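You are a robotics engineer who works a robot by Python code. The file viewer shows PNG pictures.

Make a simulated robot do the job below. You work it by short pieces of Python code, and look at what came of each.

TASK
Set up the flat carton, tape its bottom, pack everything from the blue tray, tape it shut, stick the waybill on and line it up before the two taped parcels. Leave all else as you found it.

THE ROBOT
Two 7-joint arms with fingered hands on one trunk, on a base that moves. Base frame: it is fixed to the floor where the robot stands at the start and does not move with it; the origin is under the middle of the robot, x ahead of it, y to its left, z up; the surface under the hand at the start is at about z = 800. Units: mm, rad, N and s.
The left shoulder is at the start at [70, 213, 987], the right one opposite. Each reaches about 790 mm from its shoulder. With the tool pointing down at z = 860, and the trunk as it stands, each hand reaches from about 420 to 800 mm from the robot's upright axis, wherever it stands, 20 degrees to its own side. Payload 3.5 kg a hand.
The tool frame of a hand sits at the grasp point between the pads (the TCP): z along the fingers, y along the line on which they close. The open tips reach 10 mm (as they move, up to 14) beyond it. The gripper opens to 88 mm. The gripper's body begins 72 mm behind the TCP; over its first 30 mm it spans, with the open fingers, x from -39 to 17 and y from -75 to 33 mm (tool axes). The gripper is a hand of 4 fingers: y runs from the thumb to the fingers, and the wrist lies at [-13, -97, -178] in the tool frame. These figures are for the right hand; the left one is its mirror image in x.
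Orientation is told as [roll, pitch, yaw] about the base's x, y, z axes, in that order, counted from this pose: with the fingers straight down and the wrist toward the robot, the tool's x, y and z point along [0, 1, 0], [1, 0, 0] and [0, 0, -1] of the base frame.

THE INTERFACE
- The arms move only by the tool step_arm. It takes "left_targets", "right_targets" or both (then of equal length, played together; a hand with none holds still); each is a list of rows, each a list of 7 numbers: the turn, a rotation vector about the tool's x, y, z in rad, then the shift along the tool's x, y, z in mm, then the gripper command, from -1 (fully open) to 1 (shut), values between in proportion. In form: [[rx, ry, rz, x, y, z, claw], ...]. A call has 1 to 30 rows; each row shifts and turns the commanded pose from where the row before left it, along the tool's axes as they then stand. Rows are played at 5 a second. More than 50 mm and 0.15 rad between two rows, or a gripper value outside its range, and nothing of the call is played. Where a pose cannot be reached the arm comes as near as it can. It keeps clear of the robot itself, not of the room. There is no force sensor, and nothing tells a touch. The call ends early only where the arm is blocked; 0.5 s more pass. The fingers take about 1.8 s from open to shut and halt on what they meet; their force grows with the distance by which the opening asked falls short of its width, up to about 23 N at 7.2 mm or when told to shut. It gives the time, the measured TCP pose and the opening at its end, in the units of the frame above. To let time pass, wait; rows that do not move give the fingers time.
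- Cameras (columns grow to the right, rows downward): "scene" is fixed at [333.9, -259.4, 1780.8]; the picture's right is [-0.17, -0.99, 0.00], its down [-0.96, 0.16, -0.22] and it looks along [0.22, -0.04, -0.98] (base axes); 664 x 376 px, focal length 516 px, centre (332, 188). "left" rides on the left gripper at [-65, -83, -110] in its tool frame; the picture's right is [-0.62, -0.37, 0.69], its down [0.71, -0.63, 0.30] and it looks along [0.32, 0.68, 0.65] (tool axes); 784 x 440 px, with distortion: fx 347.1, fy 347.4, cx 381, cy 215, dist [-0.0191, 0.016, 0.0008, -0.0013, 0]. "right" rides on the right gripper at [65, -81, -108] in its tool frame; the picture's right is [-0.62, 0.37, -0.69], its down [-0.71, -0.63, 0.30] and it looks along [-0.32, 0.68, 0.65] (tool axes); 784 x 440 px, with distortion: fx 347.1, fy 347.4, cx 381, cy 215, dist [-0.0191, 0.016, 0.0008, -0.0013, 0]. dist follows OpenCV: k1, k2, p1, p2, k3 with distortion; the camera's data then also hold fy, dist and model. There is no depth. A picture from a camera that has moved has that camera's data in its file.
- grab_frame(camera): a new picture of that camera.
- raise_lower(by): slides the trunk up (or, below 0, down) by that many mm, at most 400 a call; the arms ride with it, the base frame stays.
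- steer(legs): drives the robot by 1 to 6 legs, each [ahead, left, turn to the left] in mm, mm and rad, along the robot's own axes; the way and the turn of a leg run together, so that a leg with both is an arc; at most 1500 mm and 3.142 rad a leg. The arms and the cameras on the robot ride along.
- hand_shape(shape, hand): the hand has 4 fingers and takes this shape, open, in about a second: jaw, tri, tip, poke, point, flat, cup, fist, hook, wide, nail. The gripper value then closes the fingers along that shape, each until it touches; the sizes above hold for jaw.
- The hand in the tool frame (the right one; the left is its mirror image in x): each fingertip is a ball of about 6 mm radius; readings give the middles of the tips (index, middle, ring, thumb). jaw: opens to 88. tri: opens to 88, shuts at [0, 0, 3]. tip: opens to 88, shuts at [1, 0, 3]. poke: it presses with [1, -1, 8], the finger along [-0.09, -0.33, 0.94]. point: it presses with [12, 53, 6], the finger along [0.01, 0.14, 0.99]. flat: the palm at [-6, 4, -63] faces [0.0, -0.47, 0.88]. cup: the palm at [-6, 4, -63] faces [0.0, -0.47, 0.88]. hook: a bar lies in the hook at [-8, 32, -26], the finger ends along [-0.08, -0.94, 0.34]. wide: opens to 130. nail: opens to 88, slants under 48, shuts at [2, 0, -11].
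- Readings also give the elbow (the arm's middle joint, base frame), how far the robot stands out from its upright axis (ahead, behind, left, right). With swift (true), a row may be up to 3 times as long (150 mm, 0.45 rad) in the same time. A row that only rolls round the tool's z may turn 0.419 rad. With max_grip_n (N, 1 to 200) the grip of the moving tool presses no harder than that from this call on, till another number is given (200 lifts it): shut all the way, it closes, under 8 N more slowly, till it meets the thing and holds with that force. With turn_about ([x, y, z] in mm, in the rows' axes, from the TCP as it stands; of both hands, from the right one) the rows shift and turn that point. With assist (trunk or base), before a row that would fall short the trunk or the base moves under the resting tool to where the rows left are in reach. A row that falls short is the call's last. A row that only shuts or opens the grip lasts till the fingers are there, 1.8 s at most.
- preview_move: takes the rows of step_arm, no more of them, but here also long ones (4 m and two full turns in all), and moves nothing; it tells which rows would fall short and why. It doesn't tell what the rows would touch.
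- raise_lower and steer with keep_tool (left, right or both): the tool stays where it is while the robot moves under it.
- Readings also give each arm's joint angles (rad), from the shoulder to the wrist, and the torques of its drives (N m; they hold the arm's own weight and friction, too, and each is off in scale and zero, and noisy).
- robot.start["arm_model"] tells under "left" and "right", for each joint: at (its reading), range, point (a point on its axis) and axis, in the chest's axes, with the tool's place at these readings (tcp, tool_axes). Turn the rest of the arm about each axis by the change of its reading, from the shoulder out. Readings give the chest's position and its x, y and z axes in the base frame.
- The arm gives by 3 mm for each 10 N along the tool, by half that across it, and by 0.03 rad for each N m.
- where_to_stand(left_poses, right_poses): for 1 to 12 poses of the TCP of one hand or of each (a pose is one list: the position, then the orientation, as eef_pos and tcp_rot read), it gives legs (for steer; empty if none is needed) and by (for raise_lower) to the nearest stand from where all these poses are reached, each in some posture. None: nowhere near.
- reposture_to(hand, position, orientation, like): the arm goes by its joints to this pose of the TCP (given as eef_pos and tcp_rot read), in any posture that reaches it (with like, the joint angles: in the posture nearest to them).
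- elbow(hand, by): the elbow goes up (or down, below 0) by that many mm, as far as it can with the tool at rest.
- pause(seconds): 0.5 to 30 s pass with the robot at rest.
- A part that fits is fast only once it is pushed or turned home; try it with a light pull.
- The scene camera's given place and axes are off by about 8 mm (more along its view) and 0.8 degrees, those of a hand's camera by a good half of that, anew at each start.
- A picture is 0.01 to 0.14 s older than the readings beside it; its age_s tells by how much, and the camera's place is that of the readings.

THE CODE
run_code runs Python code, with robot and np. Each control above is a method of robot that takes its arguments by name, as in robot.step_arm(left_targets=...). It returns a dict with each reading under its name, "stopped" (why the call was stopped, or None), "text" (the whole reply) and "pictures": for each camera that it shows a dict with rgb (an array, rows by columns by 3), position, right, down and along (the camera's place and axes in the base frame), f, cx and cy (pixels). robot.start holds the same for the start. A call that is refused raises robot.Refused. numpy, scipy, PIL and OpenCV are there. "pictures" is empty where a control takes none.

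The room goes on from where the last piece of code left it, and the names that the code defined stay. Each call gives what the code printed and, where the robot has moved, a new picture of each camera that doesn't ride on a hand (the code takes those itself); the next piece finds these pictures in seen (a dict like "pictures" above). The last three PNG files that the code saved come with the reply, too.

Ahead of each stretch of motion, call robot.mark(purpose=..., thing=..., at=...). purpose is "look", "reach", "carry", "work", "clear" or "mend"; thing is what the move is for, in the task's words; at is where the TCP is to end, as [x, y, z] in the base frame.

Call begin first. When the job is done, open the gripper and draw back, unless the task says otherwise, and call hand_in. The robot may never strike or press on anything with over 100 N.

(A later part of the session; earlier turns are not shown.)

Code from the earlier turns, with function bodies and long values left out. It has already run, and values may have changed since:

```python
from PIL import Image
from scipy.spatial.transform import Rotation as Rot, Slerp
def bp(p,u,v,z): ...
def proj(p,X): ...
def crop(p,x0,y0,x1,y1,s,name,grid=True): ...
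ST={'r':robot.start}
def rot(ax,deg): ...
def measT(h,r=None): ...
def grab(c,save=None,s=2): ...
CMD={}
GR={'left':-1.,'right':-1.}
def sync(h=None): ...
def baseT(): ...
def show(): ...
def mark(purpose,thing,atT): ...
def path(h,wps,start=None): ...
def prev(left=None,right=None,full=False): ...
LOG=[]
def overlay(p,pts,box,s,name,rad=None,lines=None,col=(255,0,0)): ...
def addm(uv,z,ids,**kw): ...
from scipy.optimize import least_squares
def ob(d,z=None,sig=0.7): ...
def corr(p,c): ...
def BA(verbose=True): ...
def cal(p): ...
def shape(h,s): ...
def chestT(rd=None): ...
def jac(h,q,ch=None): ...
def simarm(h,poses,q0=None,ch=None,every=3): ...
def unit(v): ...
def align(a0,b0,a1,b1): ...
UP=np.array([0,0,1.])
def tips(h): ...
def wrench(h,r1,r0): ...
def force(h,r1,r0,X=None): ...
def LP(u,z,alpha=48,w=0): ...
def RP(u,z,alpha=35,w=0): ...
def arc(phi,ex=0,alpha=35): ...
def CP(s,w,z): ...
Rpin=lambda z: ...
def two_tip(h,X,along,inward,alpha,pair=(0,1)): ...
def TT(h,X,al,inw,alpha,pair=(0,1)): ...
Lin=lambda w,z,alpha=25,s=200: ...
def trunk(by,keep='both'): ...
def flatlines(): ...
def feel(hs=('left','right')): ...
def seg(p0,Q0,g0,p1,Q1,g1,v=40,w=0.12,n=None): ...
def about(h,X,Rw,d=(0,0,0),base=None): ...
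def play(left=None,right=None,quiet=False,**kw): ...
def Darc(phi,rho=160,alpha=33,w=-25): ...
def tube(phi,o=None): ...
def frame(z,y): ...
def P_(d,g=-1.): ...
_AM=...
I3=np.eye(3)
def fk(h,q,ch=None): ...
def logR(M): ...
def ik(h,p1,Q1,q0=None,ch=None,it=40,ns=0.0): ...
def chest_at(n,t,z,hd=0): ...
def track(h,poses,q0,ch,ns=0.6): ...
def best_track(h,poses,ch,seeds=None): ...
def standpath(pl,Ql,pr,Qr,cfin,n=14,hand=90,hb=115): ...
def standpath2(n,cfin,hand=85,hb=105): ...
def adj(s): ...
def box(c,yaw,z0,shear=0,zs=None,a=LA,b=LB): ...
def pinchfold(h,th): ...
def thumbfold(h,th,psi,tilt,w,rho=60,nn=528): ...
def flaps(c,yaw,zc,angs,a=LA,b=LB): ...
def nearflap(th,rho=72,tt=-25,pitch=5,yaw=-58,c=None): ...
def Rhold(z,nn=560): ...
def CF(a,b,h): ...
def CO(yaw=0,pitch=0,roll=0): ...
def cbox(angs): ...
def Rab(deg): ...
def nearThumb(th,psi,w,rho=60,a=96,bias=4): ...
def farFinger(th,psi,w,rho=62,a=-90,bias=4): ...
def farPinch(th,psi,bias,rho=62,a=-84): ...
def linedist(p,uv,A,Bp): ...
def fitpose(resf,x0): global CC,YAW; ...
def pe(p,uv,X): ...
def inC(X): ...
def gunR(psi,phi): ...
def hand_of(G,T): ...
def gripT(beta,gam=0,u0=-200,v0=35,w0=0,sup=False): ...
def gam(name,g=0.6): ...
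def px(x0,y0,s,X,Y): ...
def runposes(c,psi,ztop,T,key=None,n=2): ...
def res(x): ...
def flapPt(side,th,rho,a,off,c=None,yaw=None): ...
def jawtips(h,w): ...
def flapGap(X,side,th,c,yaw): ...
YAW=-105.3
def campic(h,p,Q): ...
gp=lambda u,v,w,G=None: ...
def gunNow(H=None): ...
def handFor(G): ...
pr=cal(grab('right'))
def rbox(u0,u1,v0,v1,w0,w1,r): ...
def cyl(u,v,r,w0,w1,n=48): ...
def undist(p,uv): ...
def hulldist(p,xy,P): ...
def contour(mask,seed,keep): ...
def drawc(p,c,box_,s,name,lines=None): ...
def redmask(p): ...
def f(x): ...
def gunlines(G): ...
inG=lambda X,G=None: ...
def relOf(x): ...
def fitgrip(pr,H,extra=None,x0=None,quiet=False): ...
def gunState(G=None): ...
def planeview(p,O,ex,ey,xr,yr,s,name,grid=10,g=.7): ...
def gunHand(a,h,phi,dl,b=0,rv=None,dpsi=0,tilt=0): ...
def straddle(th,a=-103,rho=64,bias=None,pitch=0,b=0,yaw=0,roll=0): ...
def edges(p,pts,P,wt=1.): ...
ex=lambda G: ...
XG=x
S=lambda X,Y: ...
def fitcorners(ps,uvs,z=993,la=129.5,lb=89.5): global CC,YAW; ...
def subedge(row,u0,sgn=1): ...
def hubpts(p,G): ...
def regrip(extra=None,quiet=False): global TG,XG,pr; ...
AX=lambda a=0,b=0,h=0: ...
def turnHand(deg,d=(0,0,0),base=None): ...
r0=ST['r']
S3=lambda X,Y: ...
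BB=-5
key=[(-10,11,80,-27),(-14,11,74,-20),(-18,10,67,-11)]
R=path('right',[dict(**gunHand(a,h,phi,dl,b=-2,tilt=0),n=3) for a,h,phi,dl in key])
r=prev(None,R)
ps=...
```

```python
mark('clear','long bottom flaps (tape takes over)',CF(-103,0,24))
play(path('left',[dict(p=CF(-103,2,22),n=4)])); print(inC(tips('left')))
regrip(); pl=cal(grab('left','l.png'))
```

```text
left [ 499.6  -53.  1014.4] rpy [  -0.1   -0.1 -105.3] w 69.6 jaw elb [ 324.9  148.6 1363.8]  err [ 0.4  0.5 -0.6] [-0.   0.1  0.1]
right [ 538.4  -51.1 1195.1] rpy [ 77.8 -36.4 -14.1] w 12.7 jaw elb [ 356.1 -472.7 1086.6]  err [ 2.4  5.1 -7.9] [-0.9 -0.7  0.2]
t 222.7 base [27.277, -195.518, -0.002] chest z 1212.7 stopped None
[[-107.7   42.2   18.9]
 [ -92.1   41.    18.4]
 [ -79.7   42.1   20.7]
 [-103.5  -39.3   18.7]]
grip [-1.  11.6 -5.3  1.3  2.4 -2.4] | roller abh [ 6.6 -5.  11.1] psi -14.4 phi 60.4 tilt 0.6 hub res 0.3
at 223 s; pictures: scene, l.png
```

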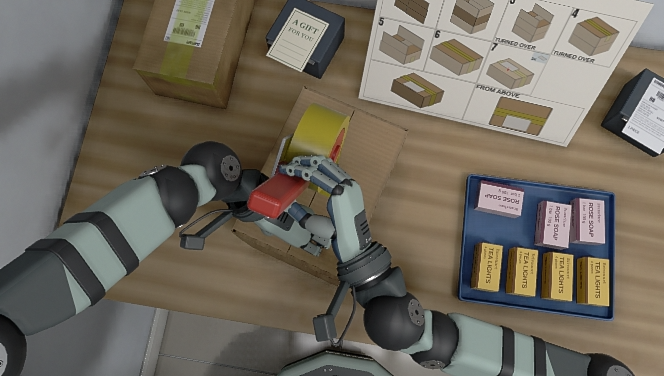

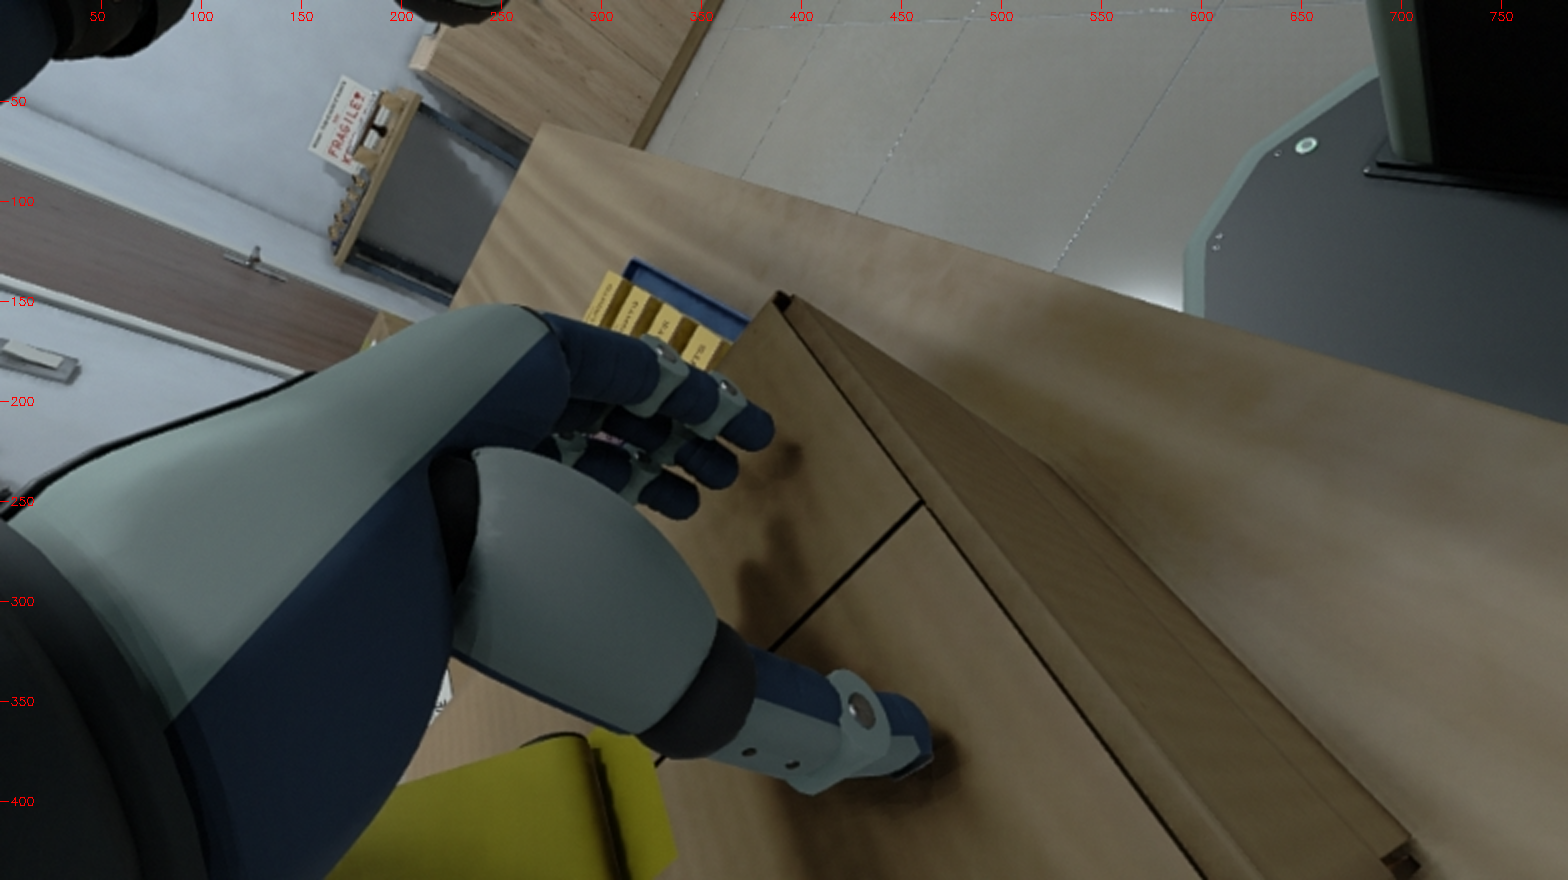

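```python
print('F',force('right',ST['r'],r0,gunNow()[0])@rot('z',YAW+90), ST['r']['right_joint angles'])
print([inC(bp(pl,*px(0,0,2,*q),994)) for q in ((592,730),(678,857),(650,878),(640,740))])
```

```text
F [  5.4   9.4 -20.7] [1.093, 0.325, 1.754, 1.965, -0.545, 0.698, -1.44]
[array([-4.5, 25.7,  1. ]), array([-26.5, -21.8,   1. ]), array([-14.7, -21.1,   1. ]), array([-23.8,  10.7,   1. ])]
at 223 s; pictures: none, as the robot has not moved
```

```python
def measOf(r,h):
    old=ST['r']; ST['r']=r; m=measT(h); ST['r']=old; return m
pm,Qm=measOf(LOG[-3],'right'); print(pm)
pt=pm-np.array([-4.4,-5.8,15.3]); Qt=Rot.from_rotvec(-np.radians([1.3,-.3,.2])).as_matrix()@Qm
pc,Qc=CMD['right']; CMD['right']=(pt+Qt@(Qm.T@(pc-pm)),Qt@Qm.T@Qc); show()
def linkR(h,q,ch):
    m=_AM[h]; c,C=ch; d=np.asarray(q)-m['at']; Ri=I3+np.sin(d)[:,None,None]*m['K']+(1-np.cos(d))[:,None,None]*m['K2']; Rm=C; out=[]
    for i in range(7): Rm=Rm@Ri[i]; out.append(Rm)
    return out
def gfeat(h,r):
    q=r[h+'_joint angles']; ch=chestT(r); p,Q,P,A=fk(h,q,ch); Rs=linkR(h,q,ch); F=np.zeros((7,21))
    for j in range(7):
        for k in range(j,7): F[j,3*k:3*k+3]=np.cross(Rs[k].T,UP)@A[j]
    return F
GM={}
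for h in('left','right'):
    L_=[r for r in LOG if r['time']<175 or h=='left']
    Fs=np.array([gfeat(h,r) for r in L_]); Y=np.array([r[h+'_joint torques'] for r in L_]); sg=np.array([.6,.6,.4,.4,.15,.15,.1])
    f=lambda x:np.concatenate([(((Fs@x[:21])*(1+x[21:28])+x[28:35]-Y)/sg).ravel(),x[:21]/20,x[21:28]/.05,x[28:35]/(sg*2)])
    s=least_squares(f,np.zeros(35),loss='soft_l1'); s=least_squares(f,s.x,loss='cauchy'); GM[h]=s.x
    E=(Fs@s.x[:21])*(1+s.x[21:28])+s.x[28:35]-Y; print(h,len(L_),'mad',np.round(np.median(np.abs(E),0),2).tolist(),np.round(s.x[21:28],2).tolist())
def absF(h,X=None,r=None):
    r=r or ST['r']; x=GM[h]; d=(np.array(r[h+'_joint torques'])-x[28:35])/(1+x[21:28])-gfeat(h,r)@x[:21]
    p,Q,P,A=fk(h,r[h+'_joint angles'],chestT(r)); X=p if X is None else X; J=np.cross(A,X-P)/1000; w=1/np.array([.6,.6,.4,.4,.25,.25,.2])
    return np.linalg.lstsq(J*w[:,None],d*w,rcond=None)[0]
for r in LOG[-16:]: print(r['time'],'R',absF('right',None,r)@rot('z',YAW+90),'L',absF('left',None,r)@rot('z',YAW+90))
```

```text
[ 599.7  -73.6 1205.8]
left [ 499.6  -53.  1014.4] rpy [  -0.1   -0.1 -105.3] w 69.6 jaw elb [ 324.9  148.6 1363.8]  err [ 0.4  0.5 -0.6] [-0.   0.1  0.1]
right [ 538.4  -51.1 1195.1] rpy [ 77.8 -36.4 -14.1] w 12.7 jaw elb [ 356.1 -472.7 1086.6]  err [-2.  -0.8  7.4] [ 0.4 -1.   0.4]
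t 222.7 base [27.277, -195.518, -0.002] chest z 1212.7 stopped None
left 80 mad [1.16, 0.29, 0.4, 0.38, 0.22, 0.11, 0.04] [0.01, -0.01, 0.01, -0.0, -0.01, -0.01, 0.0]
right 64 mad [0.75, 0.48, 0.34, 0.49, 0.17, 0.12, 0.05] [-0.0, -0.3, 0.01, 0.01, -0.0, -0.0, -0.0]
175.0 R [0.8 0.3 2.4] L [0.2 0.1 0.4]
182.3 R [1.1 0.9 3.6] L [-0.1  0.3  0.4]
184.4 R [-0.6  0.1  7.5] L [0.  0.3 0.4]
189.9 R [0.9 1.5 6.3] L [-0.2  0.2  0.3]
197.9 R [-0.2  0.7  6.4] L [-0.2  1.2  0.9]
200.5 R [0.5 0.9 6.1] L [  1.6  -0.  -19.3]
203.2 R [0.6 0.8 6.8] L [ -0.2   3.2 -15.8]
207.1 R [-0.5  0.1  6.3] L [ 0.  -0.1  0.2]
209.8 R [1.3 2.1 6.8] L [  1.6   0.7 -17.6]
211.6 R [-1.5 -1.5  6.5] L [  2.3   0.6 -18.4]
213.1 R [-2.3 -0.9  6.5] L [  0.9  -0.  -18.5]
214.4 R [-4.4 -0.7  5.7] L [  0.6   0.2 -17.7]
215.4 R [-2.4  2.   5.6] L [  0.8   0.2 -18.2]
219.2 R [  4.4   4.7 -18.7] L [ -2.   -0.1 -16.5]
221.5 R [  5.3   4.  -12. ] L [ -2.    0.6 -15.5]
222.7 R [ 2.  -0.3 -6.8] L [0.3 0.1 0.4]
at 223 s; pictures: none, as the robot has not moved
```

```python
QL=CO(15,-14); gs=1-2*6/88
L=path('left',[dict(p=CF(-100,-55,35),R=CO(5,-10),g=0.2,n=3),dict(p=CF(-35,-70,28),R=QL,g=gs,n=4),dict(p=CF(-35,-70,14),n=2),dict(p=CF(-35,-70,3),n=2)])
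r=prev(L,None)
if 'every row is in reach' in r:
    mark('reach','carton (steady it on the left flap)',L[-1][0]); play(L); print(absF('left'),inC(tips('left')))
    regrip(); pl=cal(grab('left','l.png'))
```

```text
every row is in reach
left fingertips at the last pose, as now bent (base frame): [[534.0, -229.0, 1002.0], [549.0, -234.0, 1002.0], [561.0, -237.0, 1005.0], [565.0, -156.0, 982.0]]
left [ 584.8   -4.  1002.7] rpy [  0.5 -14.2 -90.4] w 6.6 jaw elb [ 332.9  187.6 1283.9]  err [ 1.  -2.   6.7] [-0.2 -0.5  0.1]
right [ 538.1  -52.5 1194. ] rpy [ 77.6 -36.6 -14.1] w 12.8 jaw elb [ 357.6 -474.5 1086.4]  err [-2.4 -2.2  6.3] [ 0.1 -1.1  0.3]
t 225.5 base [27.277, -195.518, -0.002] chest z 1212.1 stopped None
[  0.5  -1.4 -12.7] [[-36.1 -57.8   8.1]
 [-21.9 -61.4   8.9]
 [ -8.9 -65.9  11. ]
 [-35.5 -71.    7.7]]
grip [-0.1 11.  -5.4  0.4  1.9 -4.8] | roller abh [ 6.5 -3.9 10.2] psi -15.6 phi 60.2 tilt 0.9 hub res 0.3
at 225 s; pictures: scene, l.png
```

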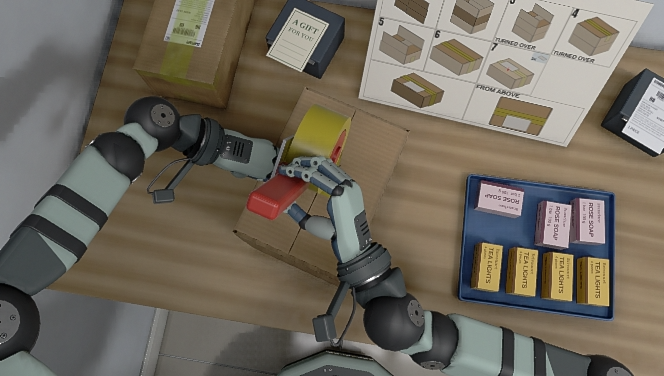

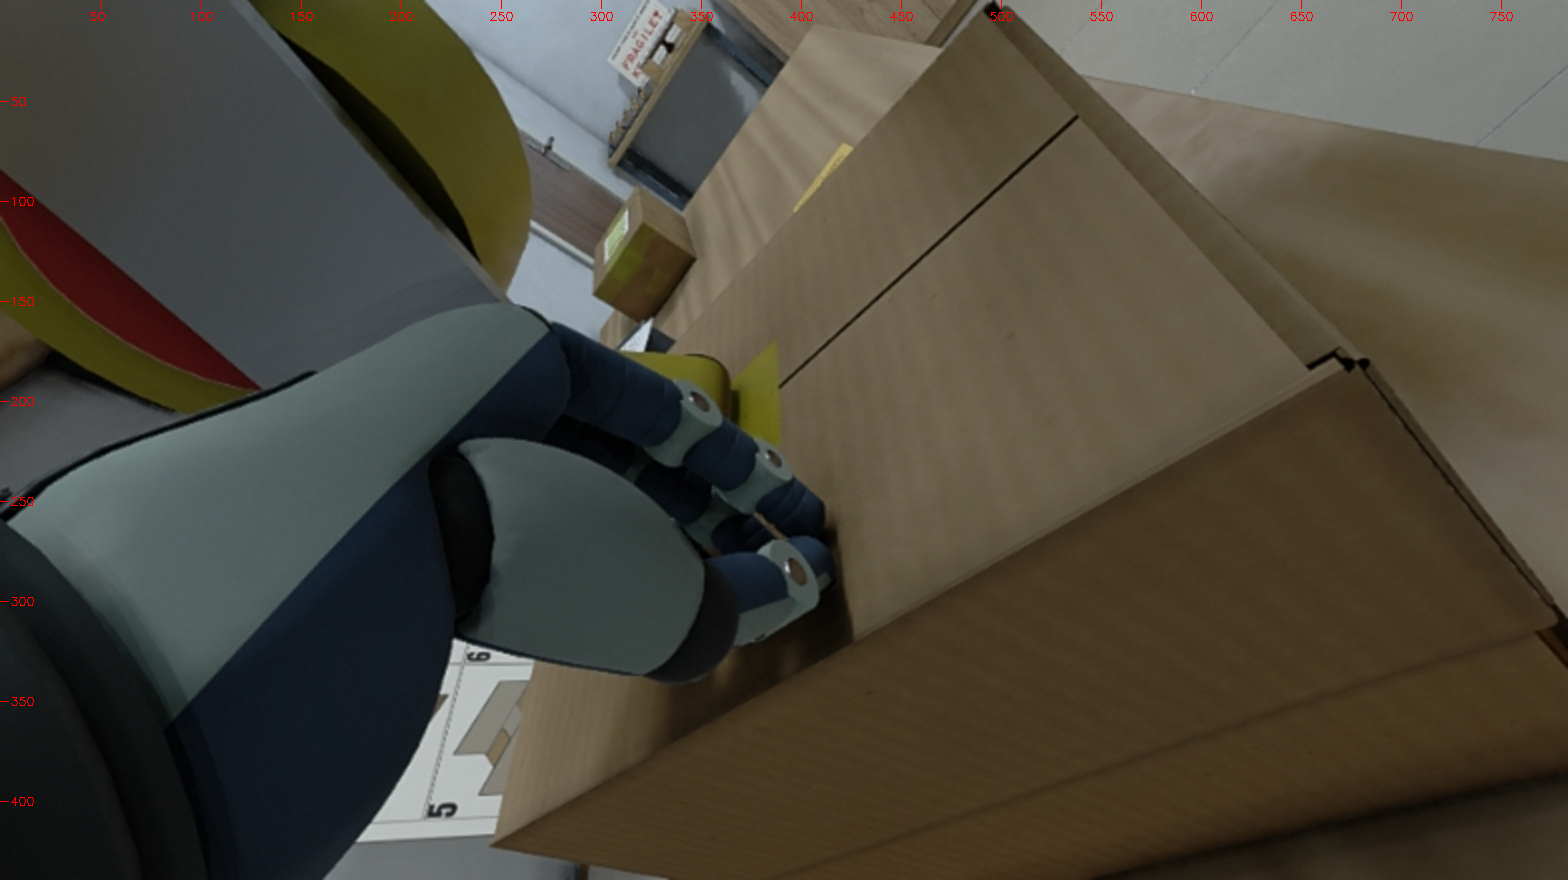

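```python
def rep(save=True):
    global pl,ps
    regrip(); X=gunNow()[0]; print('F hand (a,-b,z)',absF('right',gp(-140,35,0,gunNow()))@rot('z',YAW+90),'left',absF('left')@rot('z',YAW+90))
    pl=cal(grab('left','l.png' if save else None)); ps=cal(grab('scene'))
w=turnHand(6,(-80,1,2)); mark('work','lay tape along the bottom seam',w['p'])
play(None,path('right',[dict(**w,n=8)])); rep()
```

```text
left [ 583.8   -4.9 1005.1] rpy [  0.7 -14.2 -90.4] w 8.4 jaw elb [ 337.7  185.2 1284.8]  err [-0.1 -3.   9.1] [-0.2 -0.7  0.1]
right [ 462.3  -32.5 1194. ] rpy [ 77.8 -30.8 -14.2] w 12.4 jaw elb [ 347.9 -430.3 1057.2]  err [-0.7 -2.5  4.3] [ 0.1 -1.4  0.2]
t 227.6 base [27.277, -195.518, -0.002] chest z 1214.0 stopped None
grip [ 1.1 11.5 -0.7 -1.4  2.6 -3.2] | roller abh [-76.   -4.1  10.9] psi -16.0 phi 61.2 tilt 0.1 hub res 0.3
F hand (a,-b,z) [ 0.3  0.2 -6.2] left [  1.6   1.1 -19.3]
at 228 s; pictures: scene, l.png
```

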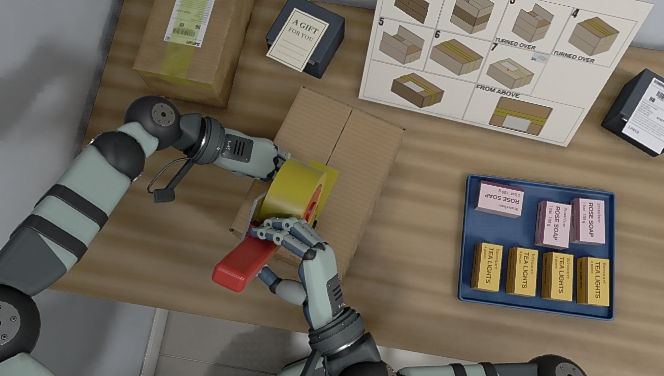

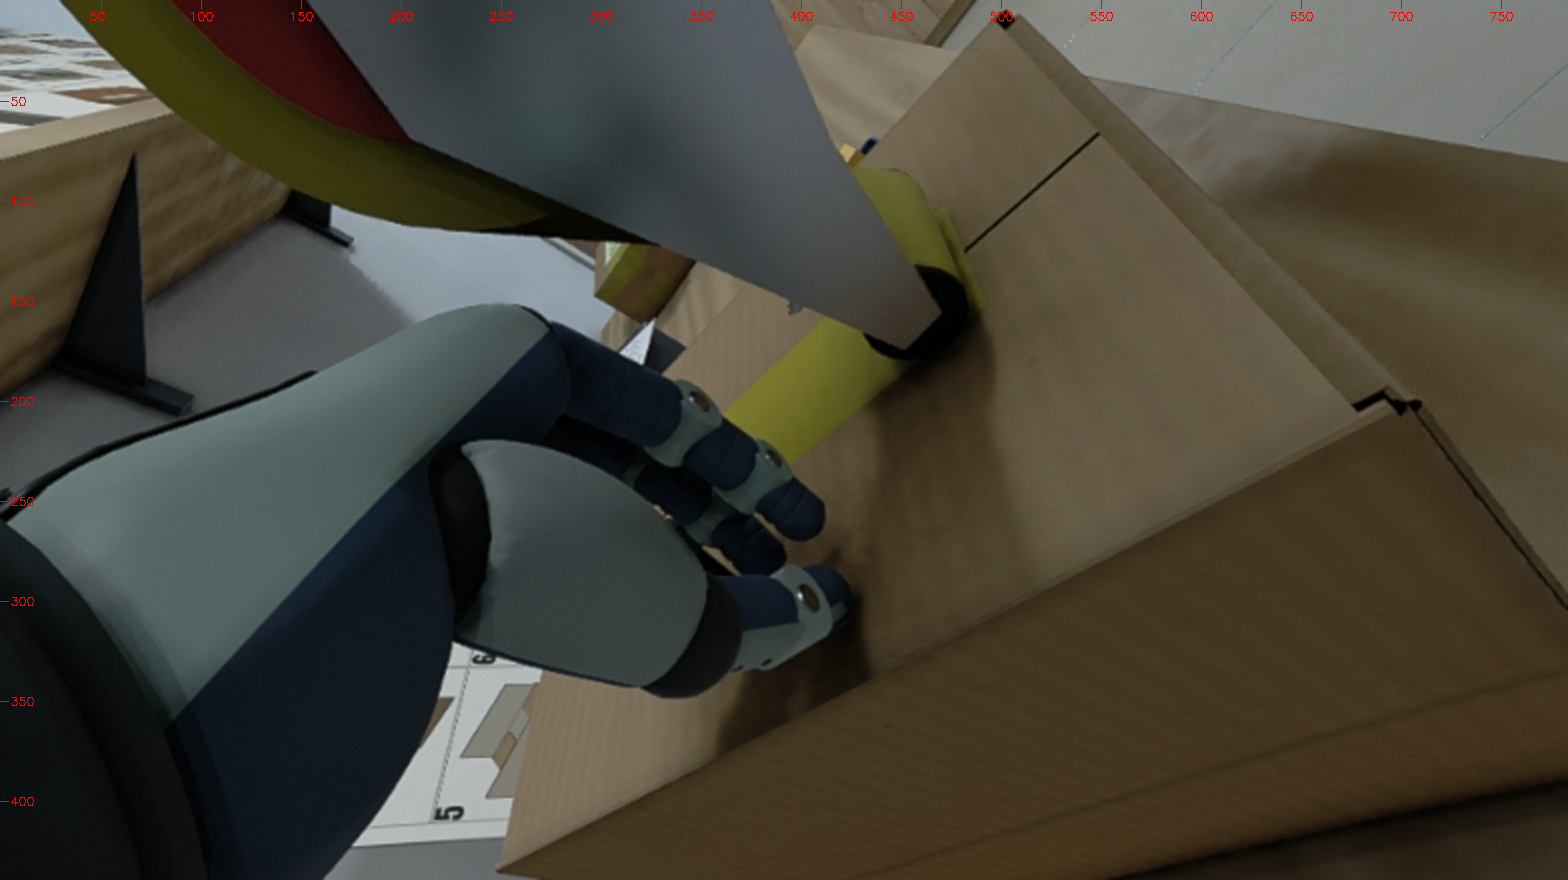

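```python
crop(ps,220,70,420,290,5,'s.png'); gam('s.png',.8); crop(pl,340,50,600,260,5,'l.png'); gam('l.png',.7)
```

```text
at 228 s; pictures: s.png, l.png
```

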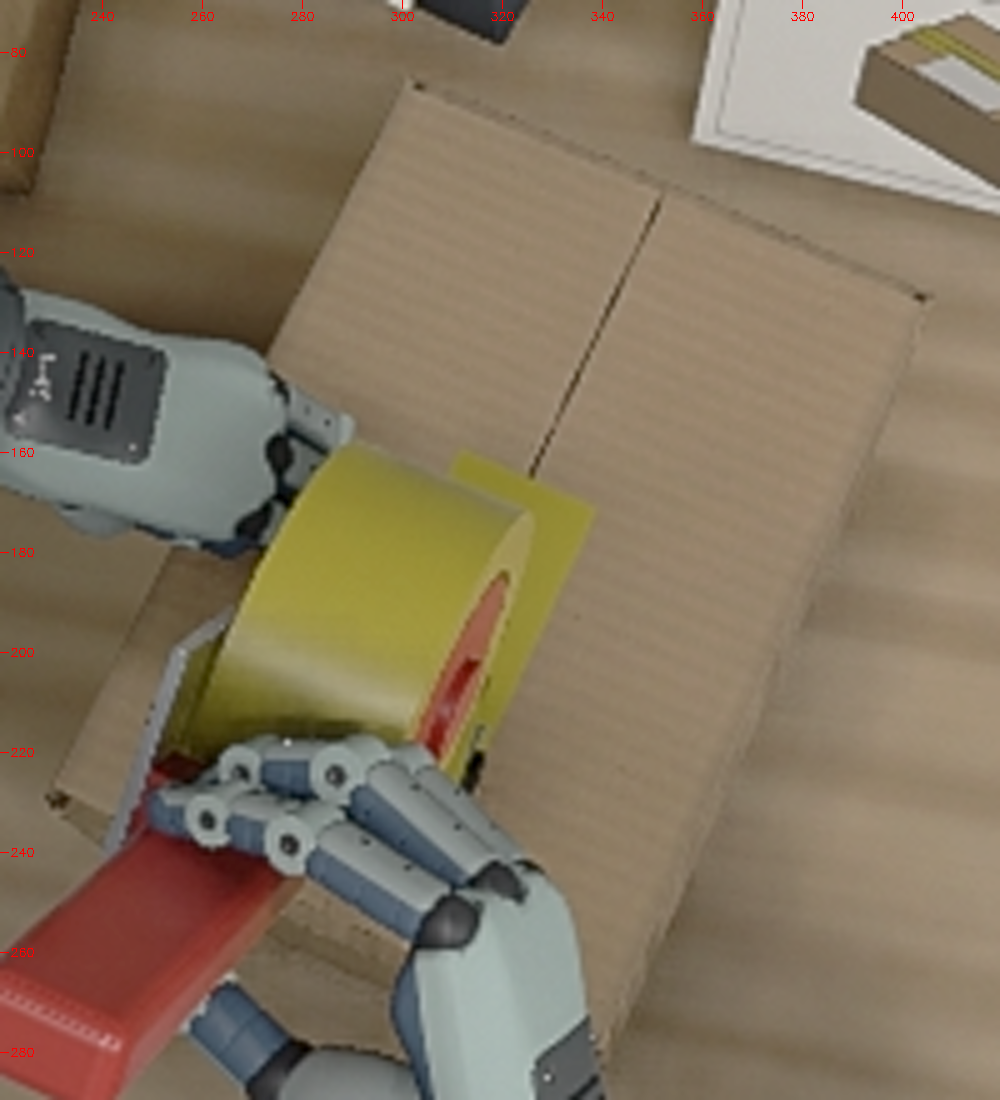

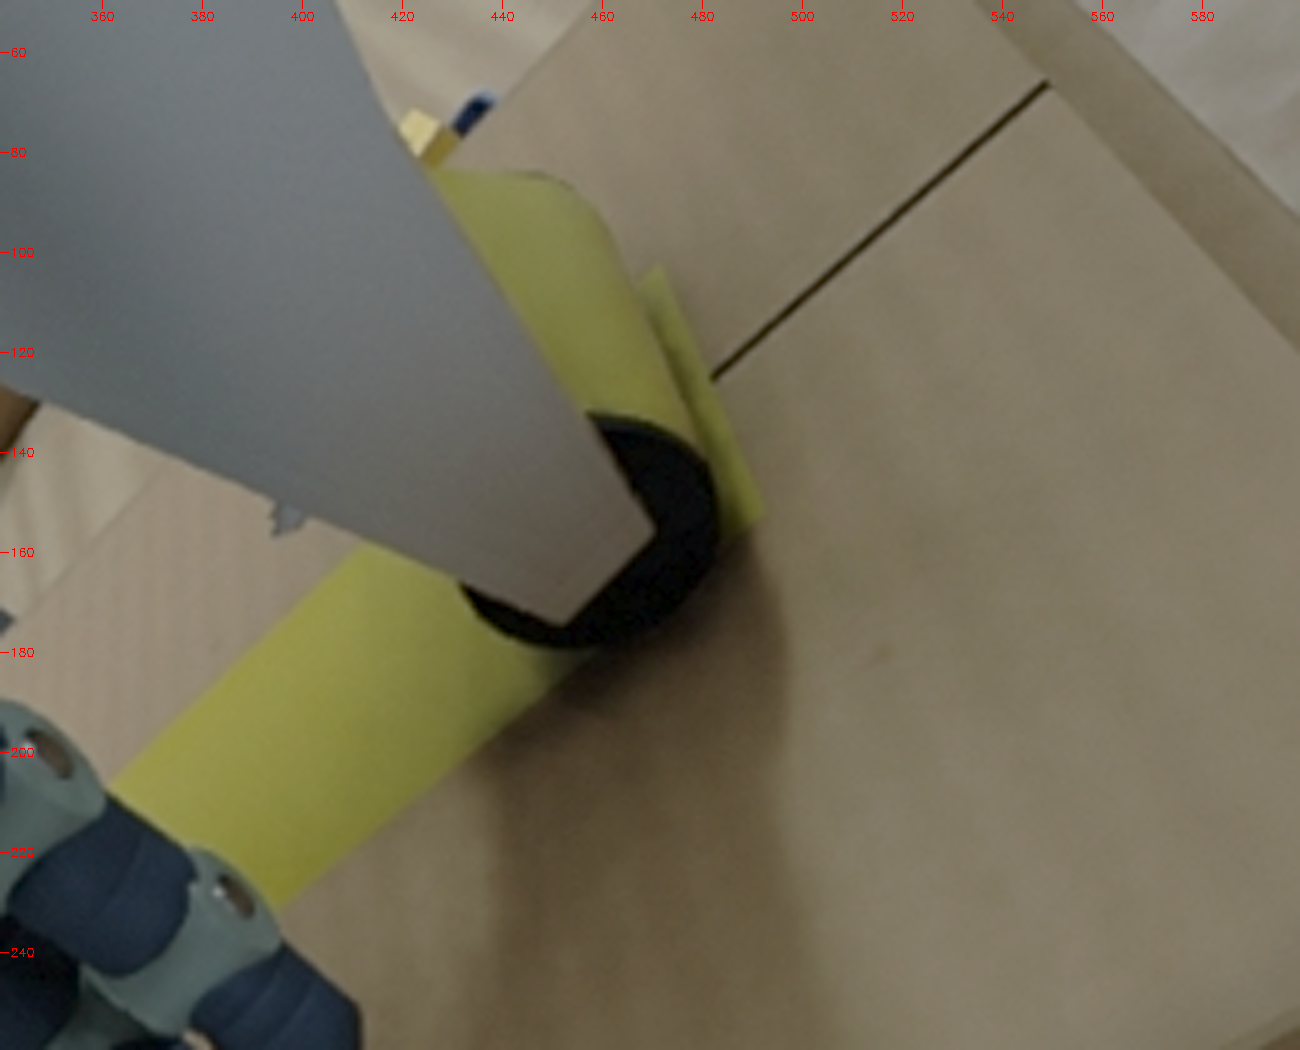

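```python
S=lambda X,Y:px(220,70,5,X,Y)
fitcorners(ps,[S(415,86),S(925,297),None,S(56,800)])
print([inC(bp(ps,*S(*q),994)) for q in ((458,451),(596,510))],[inC(bp(pl,*px(340,50,5,*q),994)) for q in ((657,265),(766,520))])
regrip()
def gpath(key,b=0,v=14,w=.08):
    return path('right',[dict(**gunHand(k[0],k[1],k[2],k[3],b=b),v=v,w=w) for k in key])
R=gpath([(-40,11,61,-12),(10,11.5,61,-22),(55,11.5,61,-22)],b=-1)
L=path('left',[dict(d=AX(0,1,3),n=2)])
r=prev(None,R)
if 'every row is in reach' in r:
    mark('mend','tape on the far half of the bottom seam',R[-1][0]); play(L,R); XG[2]=-22; TG=relOf(XG); rep(False)
    crop(ps,220,40,420,260,5,'s.png'); gam('s.png',.8); crop(pl,0,0,784,440,2,'l.png')
```

```text
CC [599.1 -77.5 993. ] YAW -105.3 res [ 0.8 -0.2 -0.2  0.3 -0.5 -0.1]
[array([ 21.7, -24.5,   1. ]), array([22. , 22.9,  1. ])] [array([-88.6,  25.7,   1. ]), array([-88.5, -22.9,   1. ])]
grip [ 1.  11.5 -0.7 -1.5  2.6 -3.1] | roller abh [-75.7  -3.   10.9] psi -15.9 phi 61.2 tilt 0.1 hub res 0.3
every row is in reach
right fingertips at the last pose, as now bent (base frame): [[538.0, -257.0, 1207.0], [545.0, -266.0, 1199.0], [550.0, -277.0, 1190.0], [520.0, -247.0, 1188.0]]
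left [ 583.5   -5.  1004.9] rpy [  0.5 -14.2 -90.4] w 6.7 jaw elb [ 331.9  185.6 1284.8]  err [-0.1 -2.1  5.9] [-0.2 -0.4  0. ]
right [ 586.1  -72.  1196.7] rpy [ 75.5 -51.6 -10.2] w 10.0 jaw elb [ 358.7 -496.7 1111.5]  err [-0.4 -2.2  3.2] [0.5 0.3 0.1]
t 230.3 base [27.277, -195.518, -0.002] chest z 1212.2 stopped None
grip [ -0.4   8.6 -50.9  -6.7   1.3  -2.1] | roller abh [-50.8   5.6   8.8] psi -17.8 phi 90.2 tilt 1.7 hub res 0.4
F hand (a,-b,z) [ 1.6 -0.4 -1.2] left [ -0.5   0.7 -12.2]
at 230 s; pictures: scene, s.png, l.png
```

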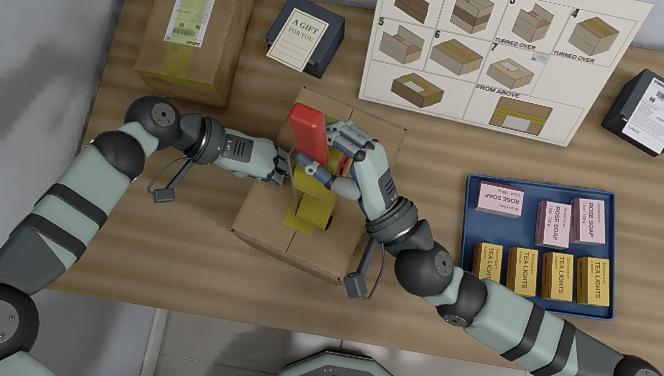

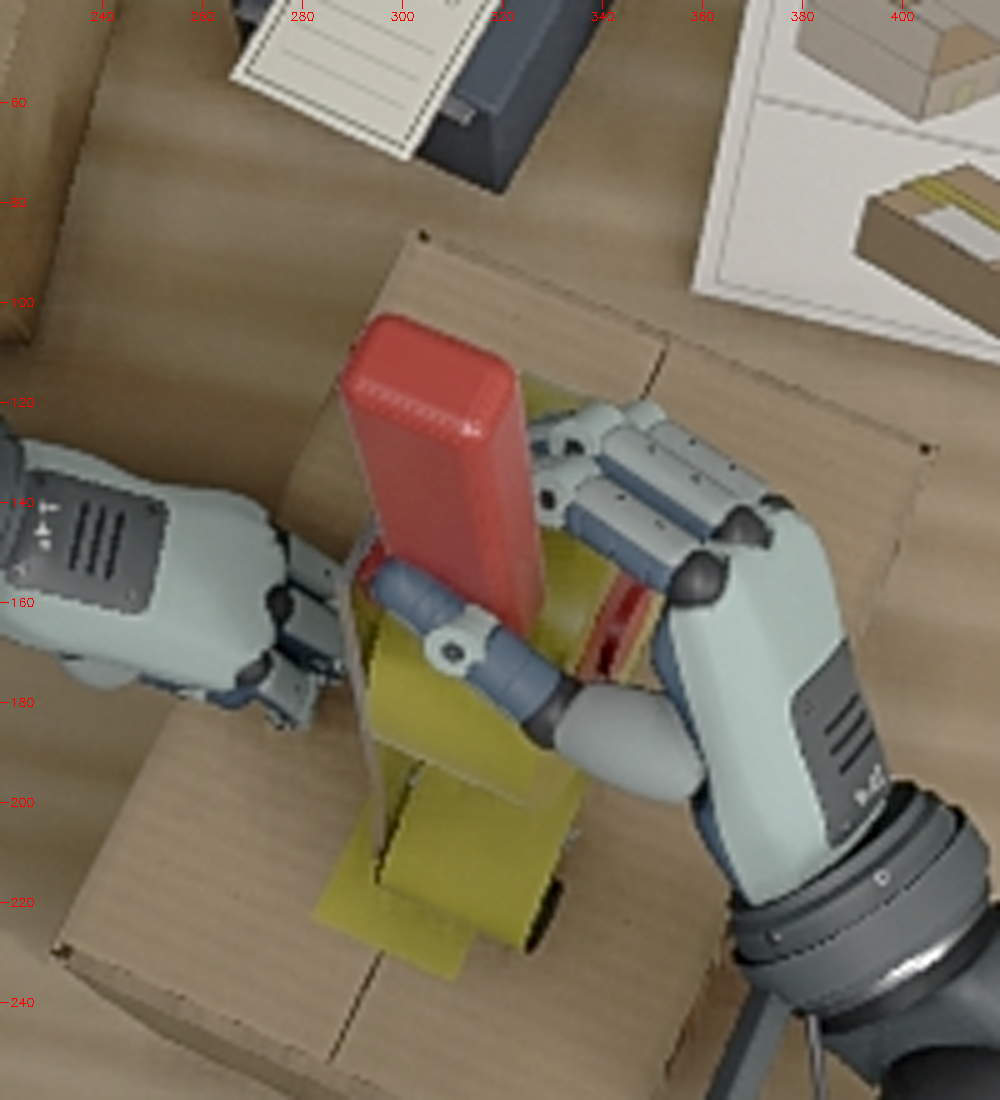

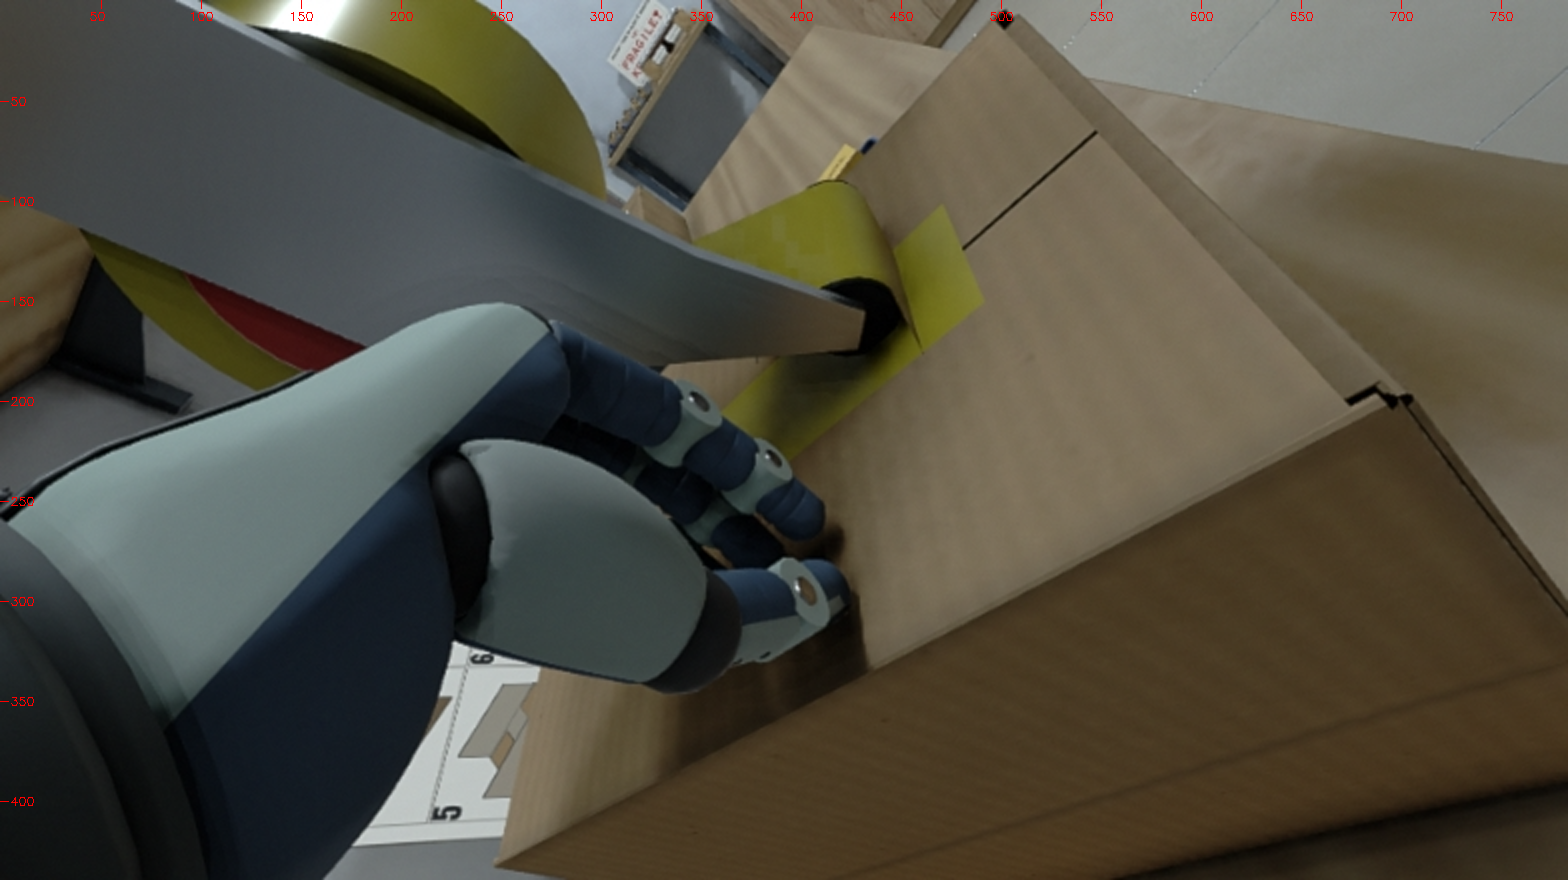

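```python
XG[3]=-4; XG[1]=10
key=[(-56,12,80,-40),(-60,11,68,-26),(-72,11,58,-20),(-104,11,52,-22)]
R=gpath(key,b=-1,v=16)
for x in R[::3]: print(inC(x[0]),end=' ')
r=prev(None,R)
if 'every row is in reach' in r:
    mark('work','lay tape along the bottom seam',R[-1][0]); play(None,R); XG[2]=-22; TG=relOf(XG); rep(); print(ST['r']['right_fingertips'])
```

```text
[-28.6  -4.4 204.2] [-72.5  -4.8 209.8] [-118.    -4.8  202.5] [-160.8   -4.8  193.3] [-199.    -4.8  186.5] every row is in reach
right fingertips at the last pose, as now bent (base frame): [[385.0, -153.0, 1194.0], [385.0, -162.0, 1180.0], [394.0, -171.0, 1174.0], [362.0, -141.0, 1185.0]]
left [ 583.6   -4.8 1005.5] rpy [  0.6 -14.3 -90.4] w 4.6 jaw elb [ 337.1  184.6 1282. ]  err [ 0.  -1.9  6.5] [-0.3 -0.6  0.1]
right [ 406.6  -20.9 1179.7] rpy [ 77.3 -61.5 -11.6] w 11.9 jaw elb [ 329.1 -439.2 1037.1]  err [-1.8 -0.4  0.2] [ 0.  -0.2  0.1]
t 233.4 base [27.277, -195.518, -0.002] chest z 1214.1 stopped None
grip [ -0.9  13.4 -19.8  -0.5   1.4  -2.7] | roller abh [-95.5 -11.   13.4] psi -12.1 phi 49.6 tilt -1.8 hub res 0.3
F hand (a,-b,z) [1.4 1.6 5.5] left [ -0.4   1.1 -13.4]
[[5.9, 14.4, 4.2], [-9.4, 10.3, 1.8], [-22.7, 6.2, -0.8], [8.1, -13.7, 2.0]]
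at 233 s; pictures: scene, l.png
```

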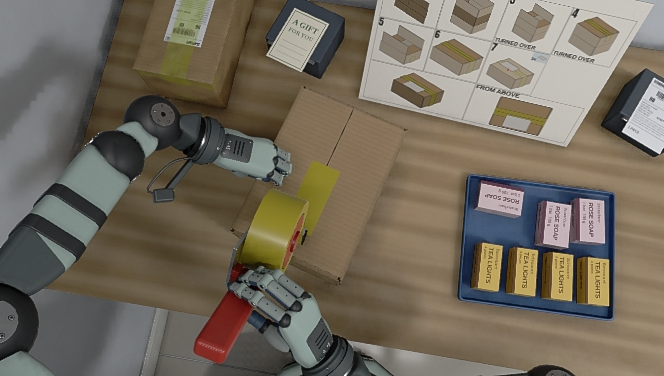

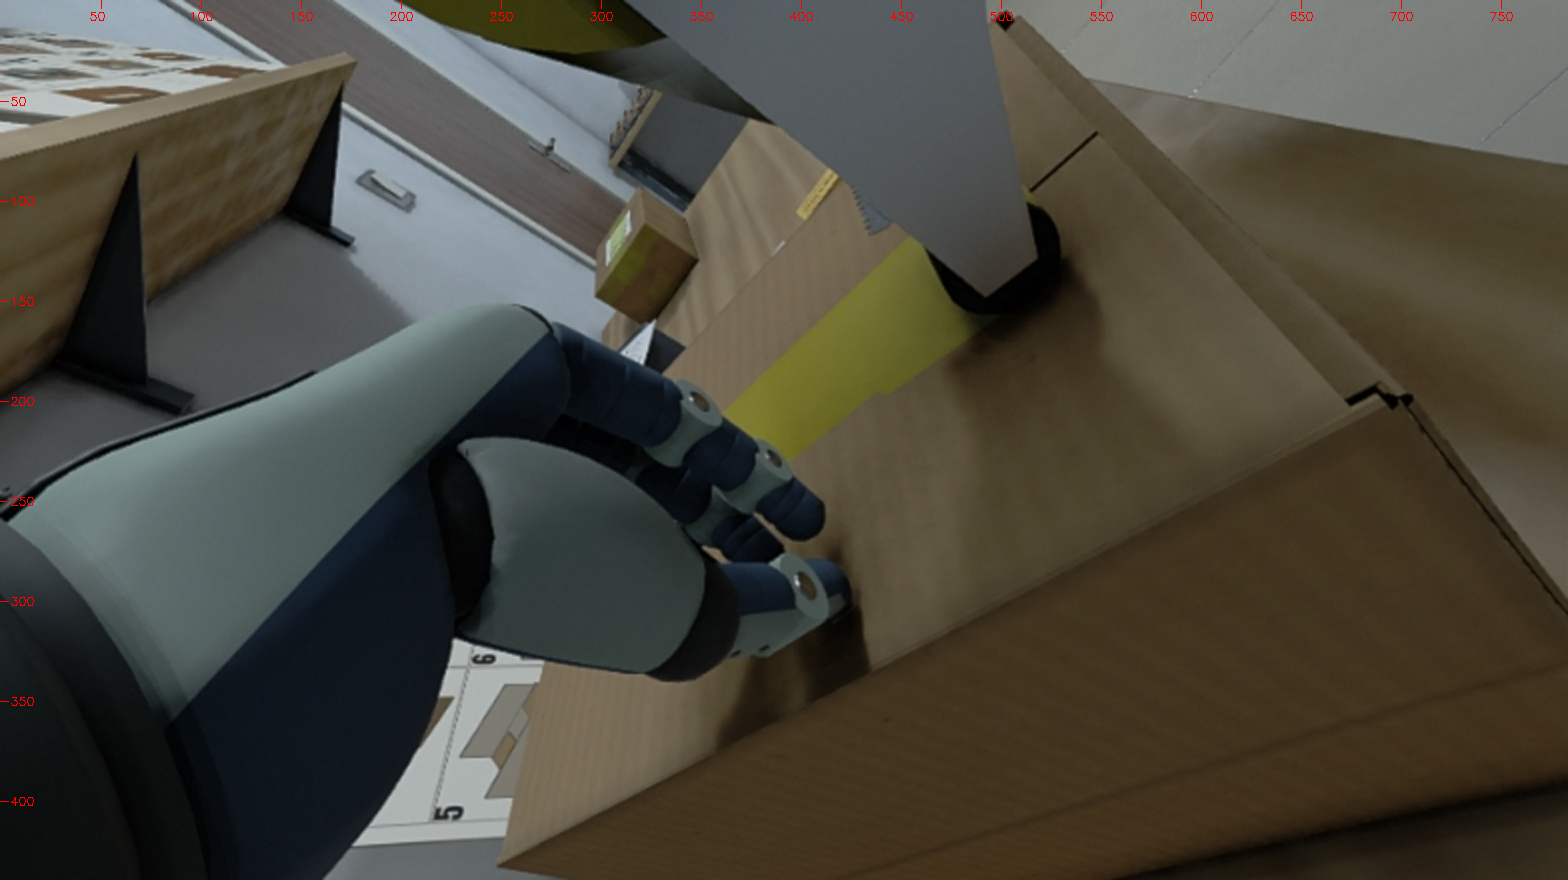

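```python
ims=[]
mark('work','press the tape onto the bottom seam',CMD['right'][0])
def spanOpen(p):
    X=np.array([CF(a,-26.5,1) for a in(-62,-66,-70)]); uv=np.round(proj(p,X)).astype(int); c=p['rgb'][uv[:,1],uv[:,0]].astype(float); return ((c[:,1]-c[:,2])/c[:,1]).mean()
print(spanOpen(pl))
for k in range(5):
    w=turnHand(7,(-2,1.5 if k<3 else 0,-.8)); play(None,path('right',[dict(**w,n=2)]),quiet=True); XG[2]+=6; TG=relOf(XG); rep(False); s_=spanOpen(pl); print(k,'span',s_)
    crop(pl,400,80,560,220,3,'a.png'); gam('a.png',.7); ims.append(np.array(Image.open('a.png')))
    if s_<0.35: break
while len(ims)<6: ims.append(ims[-1]*0)
Image.fromarray(np.vstack([np.hstack(ims[:3]),np.hstack(ims[3:])])).save('a.png')
```

```text
0.35834518729255577
grip [ -1.5  13.6 -13.2  -0.4   1.1  -2.8] | roller abh [-96.7 -10.1  12.5] psi -11.2 phi 49.9 tilt -1.3 hub res 0.3
F hand (a,-b,z) [1.1 0.5 1.9] left [ -1.3   1.2 -12.4]
0 span 0.27158776423482306
at 234 s; pictures: scene, a.png
```

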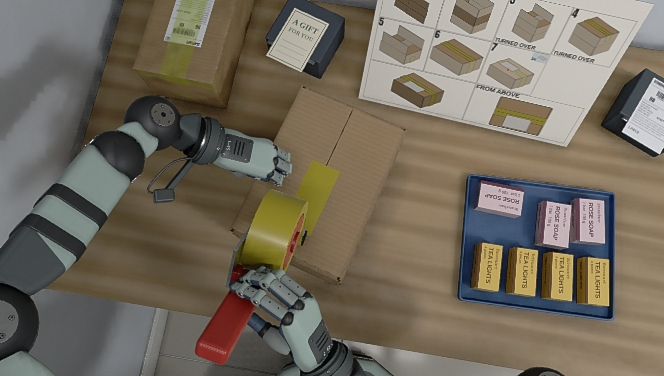

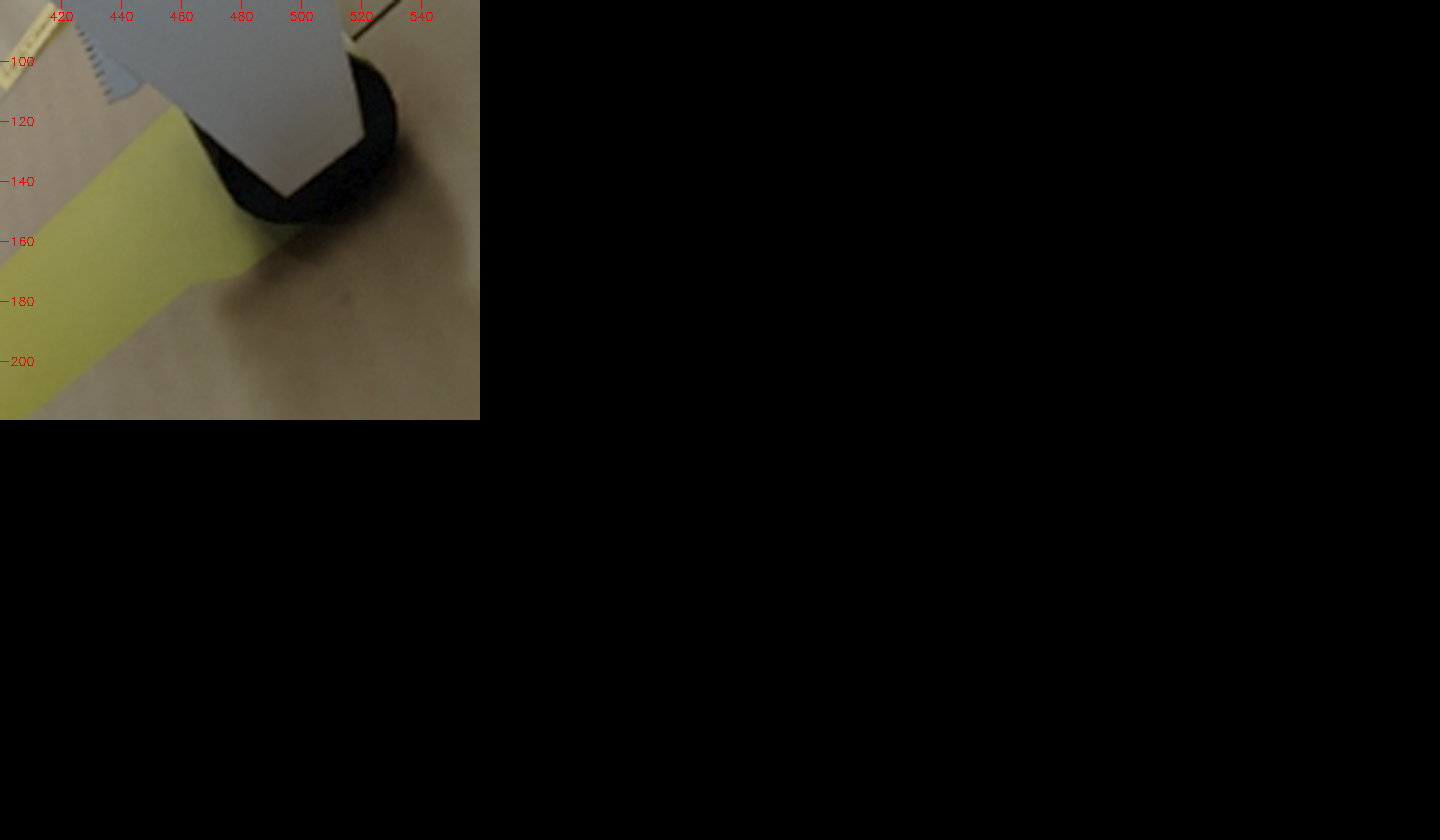

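```python
print([inC(bp(pl,*q,994)) for q in ((464,174),(480,171),(517,93),(502,156))])
crop(pl,480,60,560,130,14,'a.png'); gam('a.png',.7); crop(ps,260,190,340,270,12,'s.png'); gam('s.png',.8)
```

```text
[array([-72.4, -21.2,   1. ]), array([-80.4, -27.1,   1. ]), array([-110.6,    2. ,    1. ]), array([-92.2, -28.4,   1. ])]
at 234 s; pictures: a.png, s.png
```

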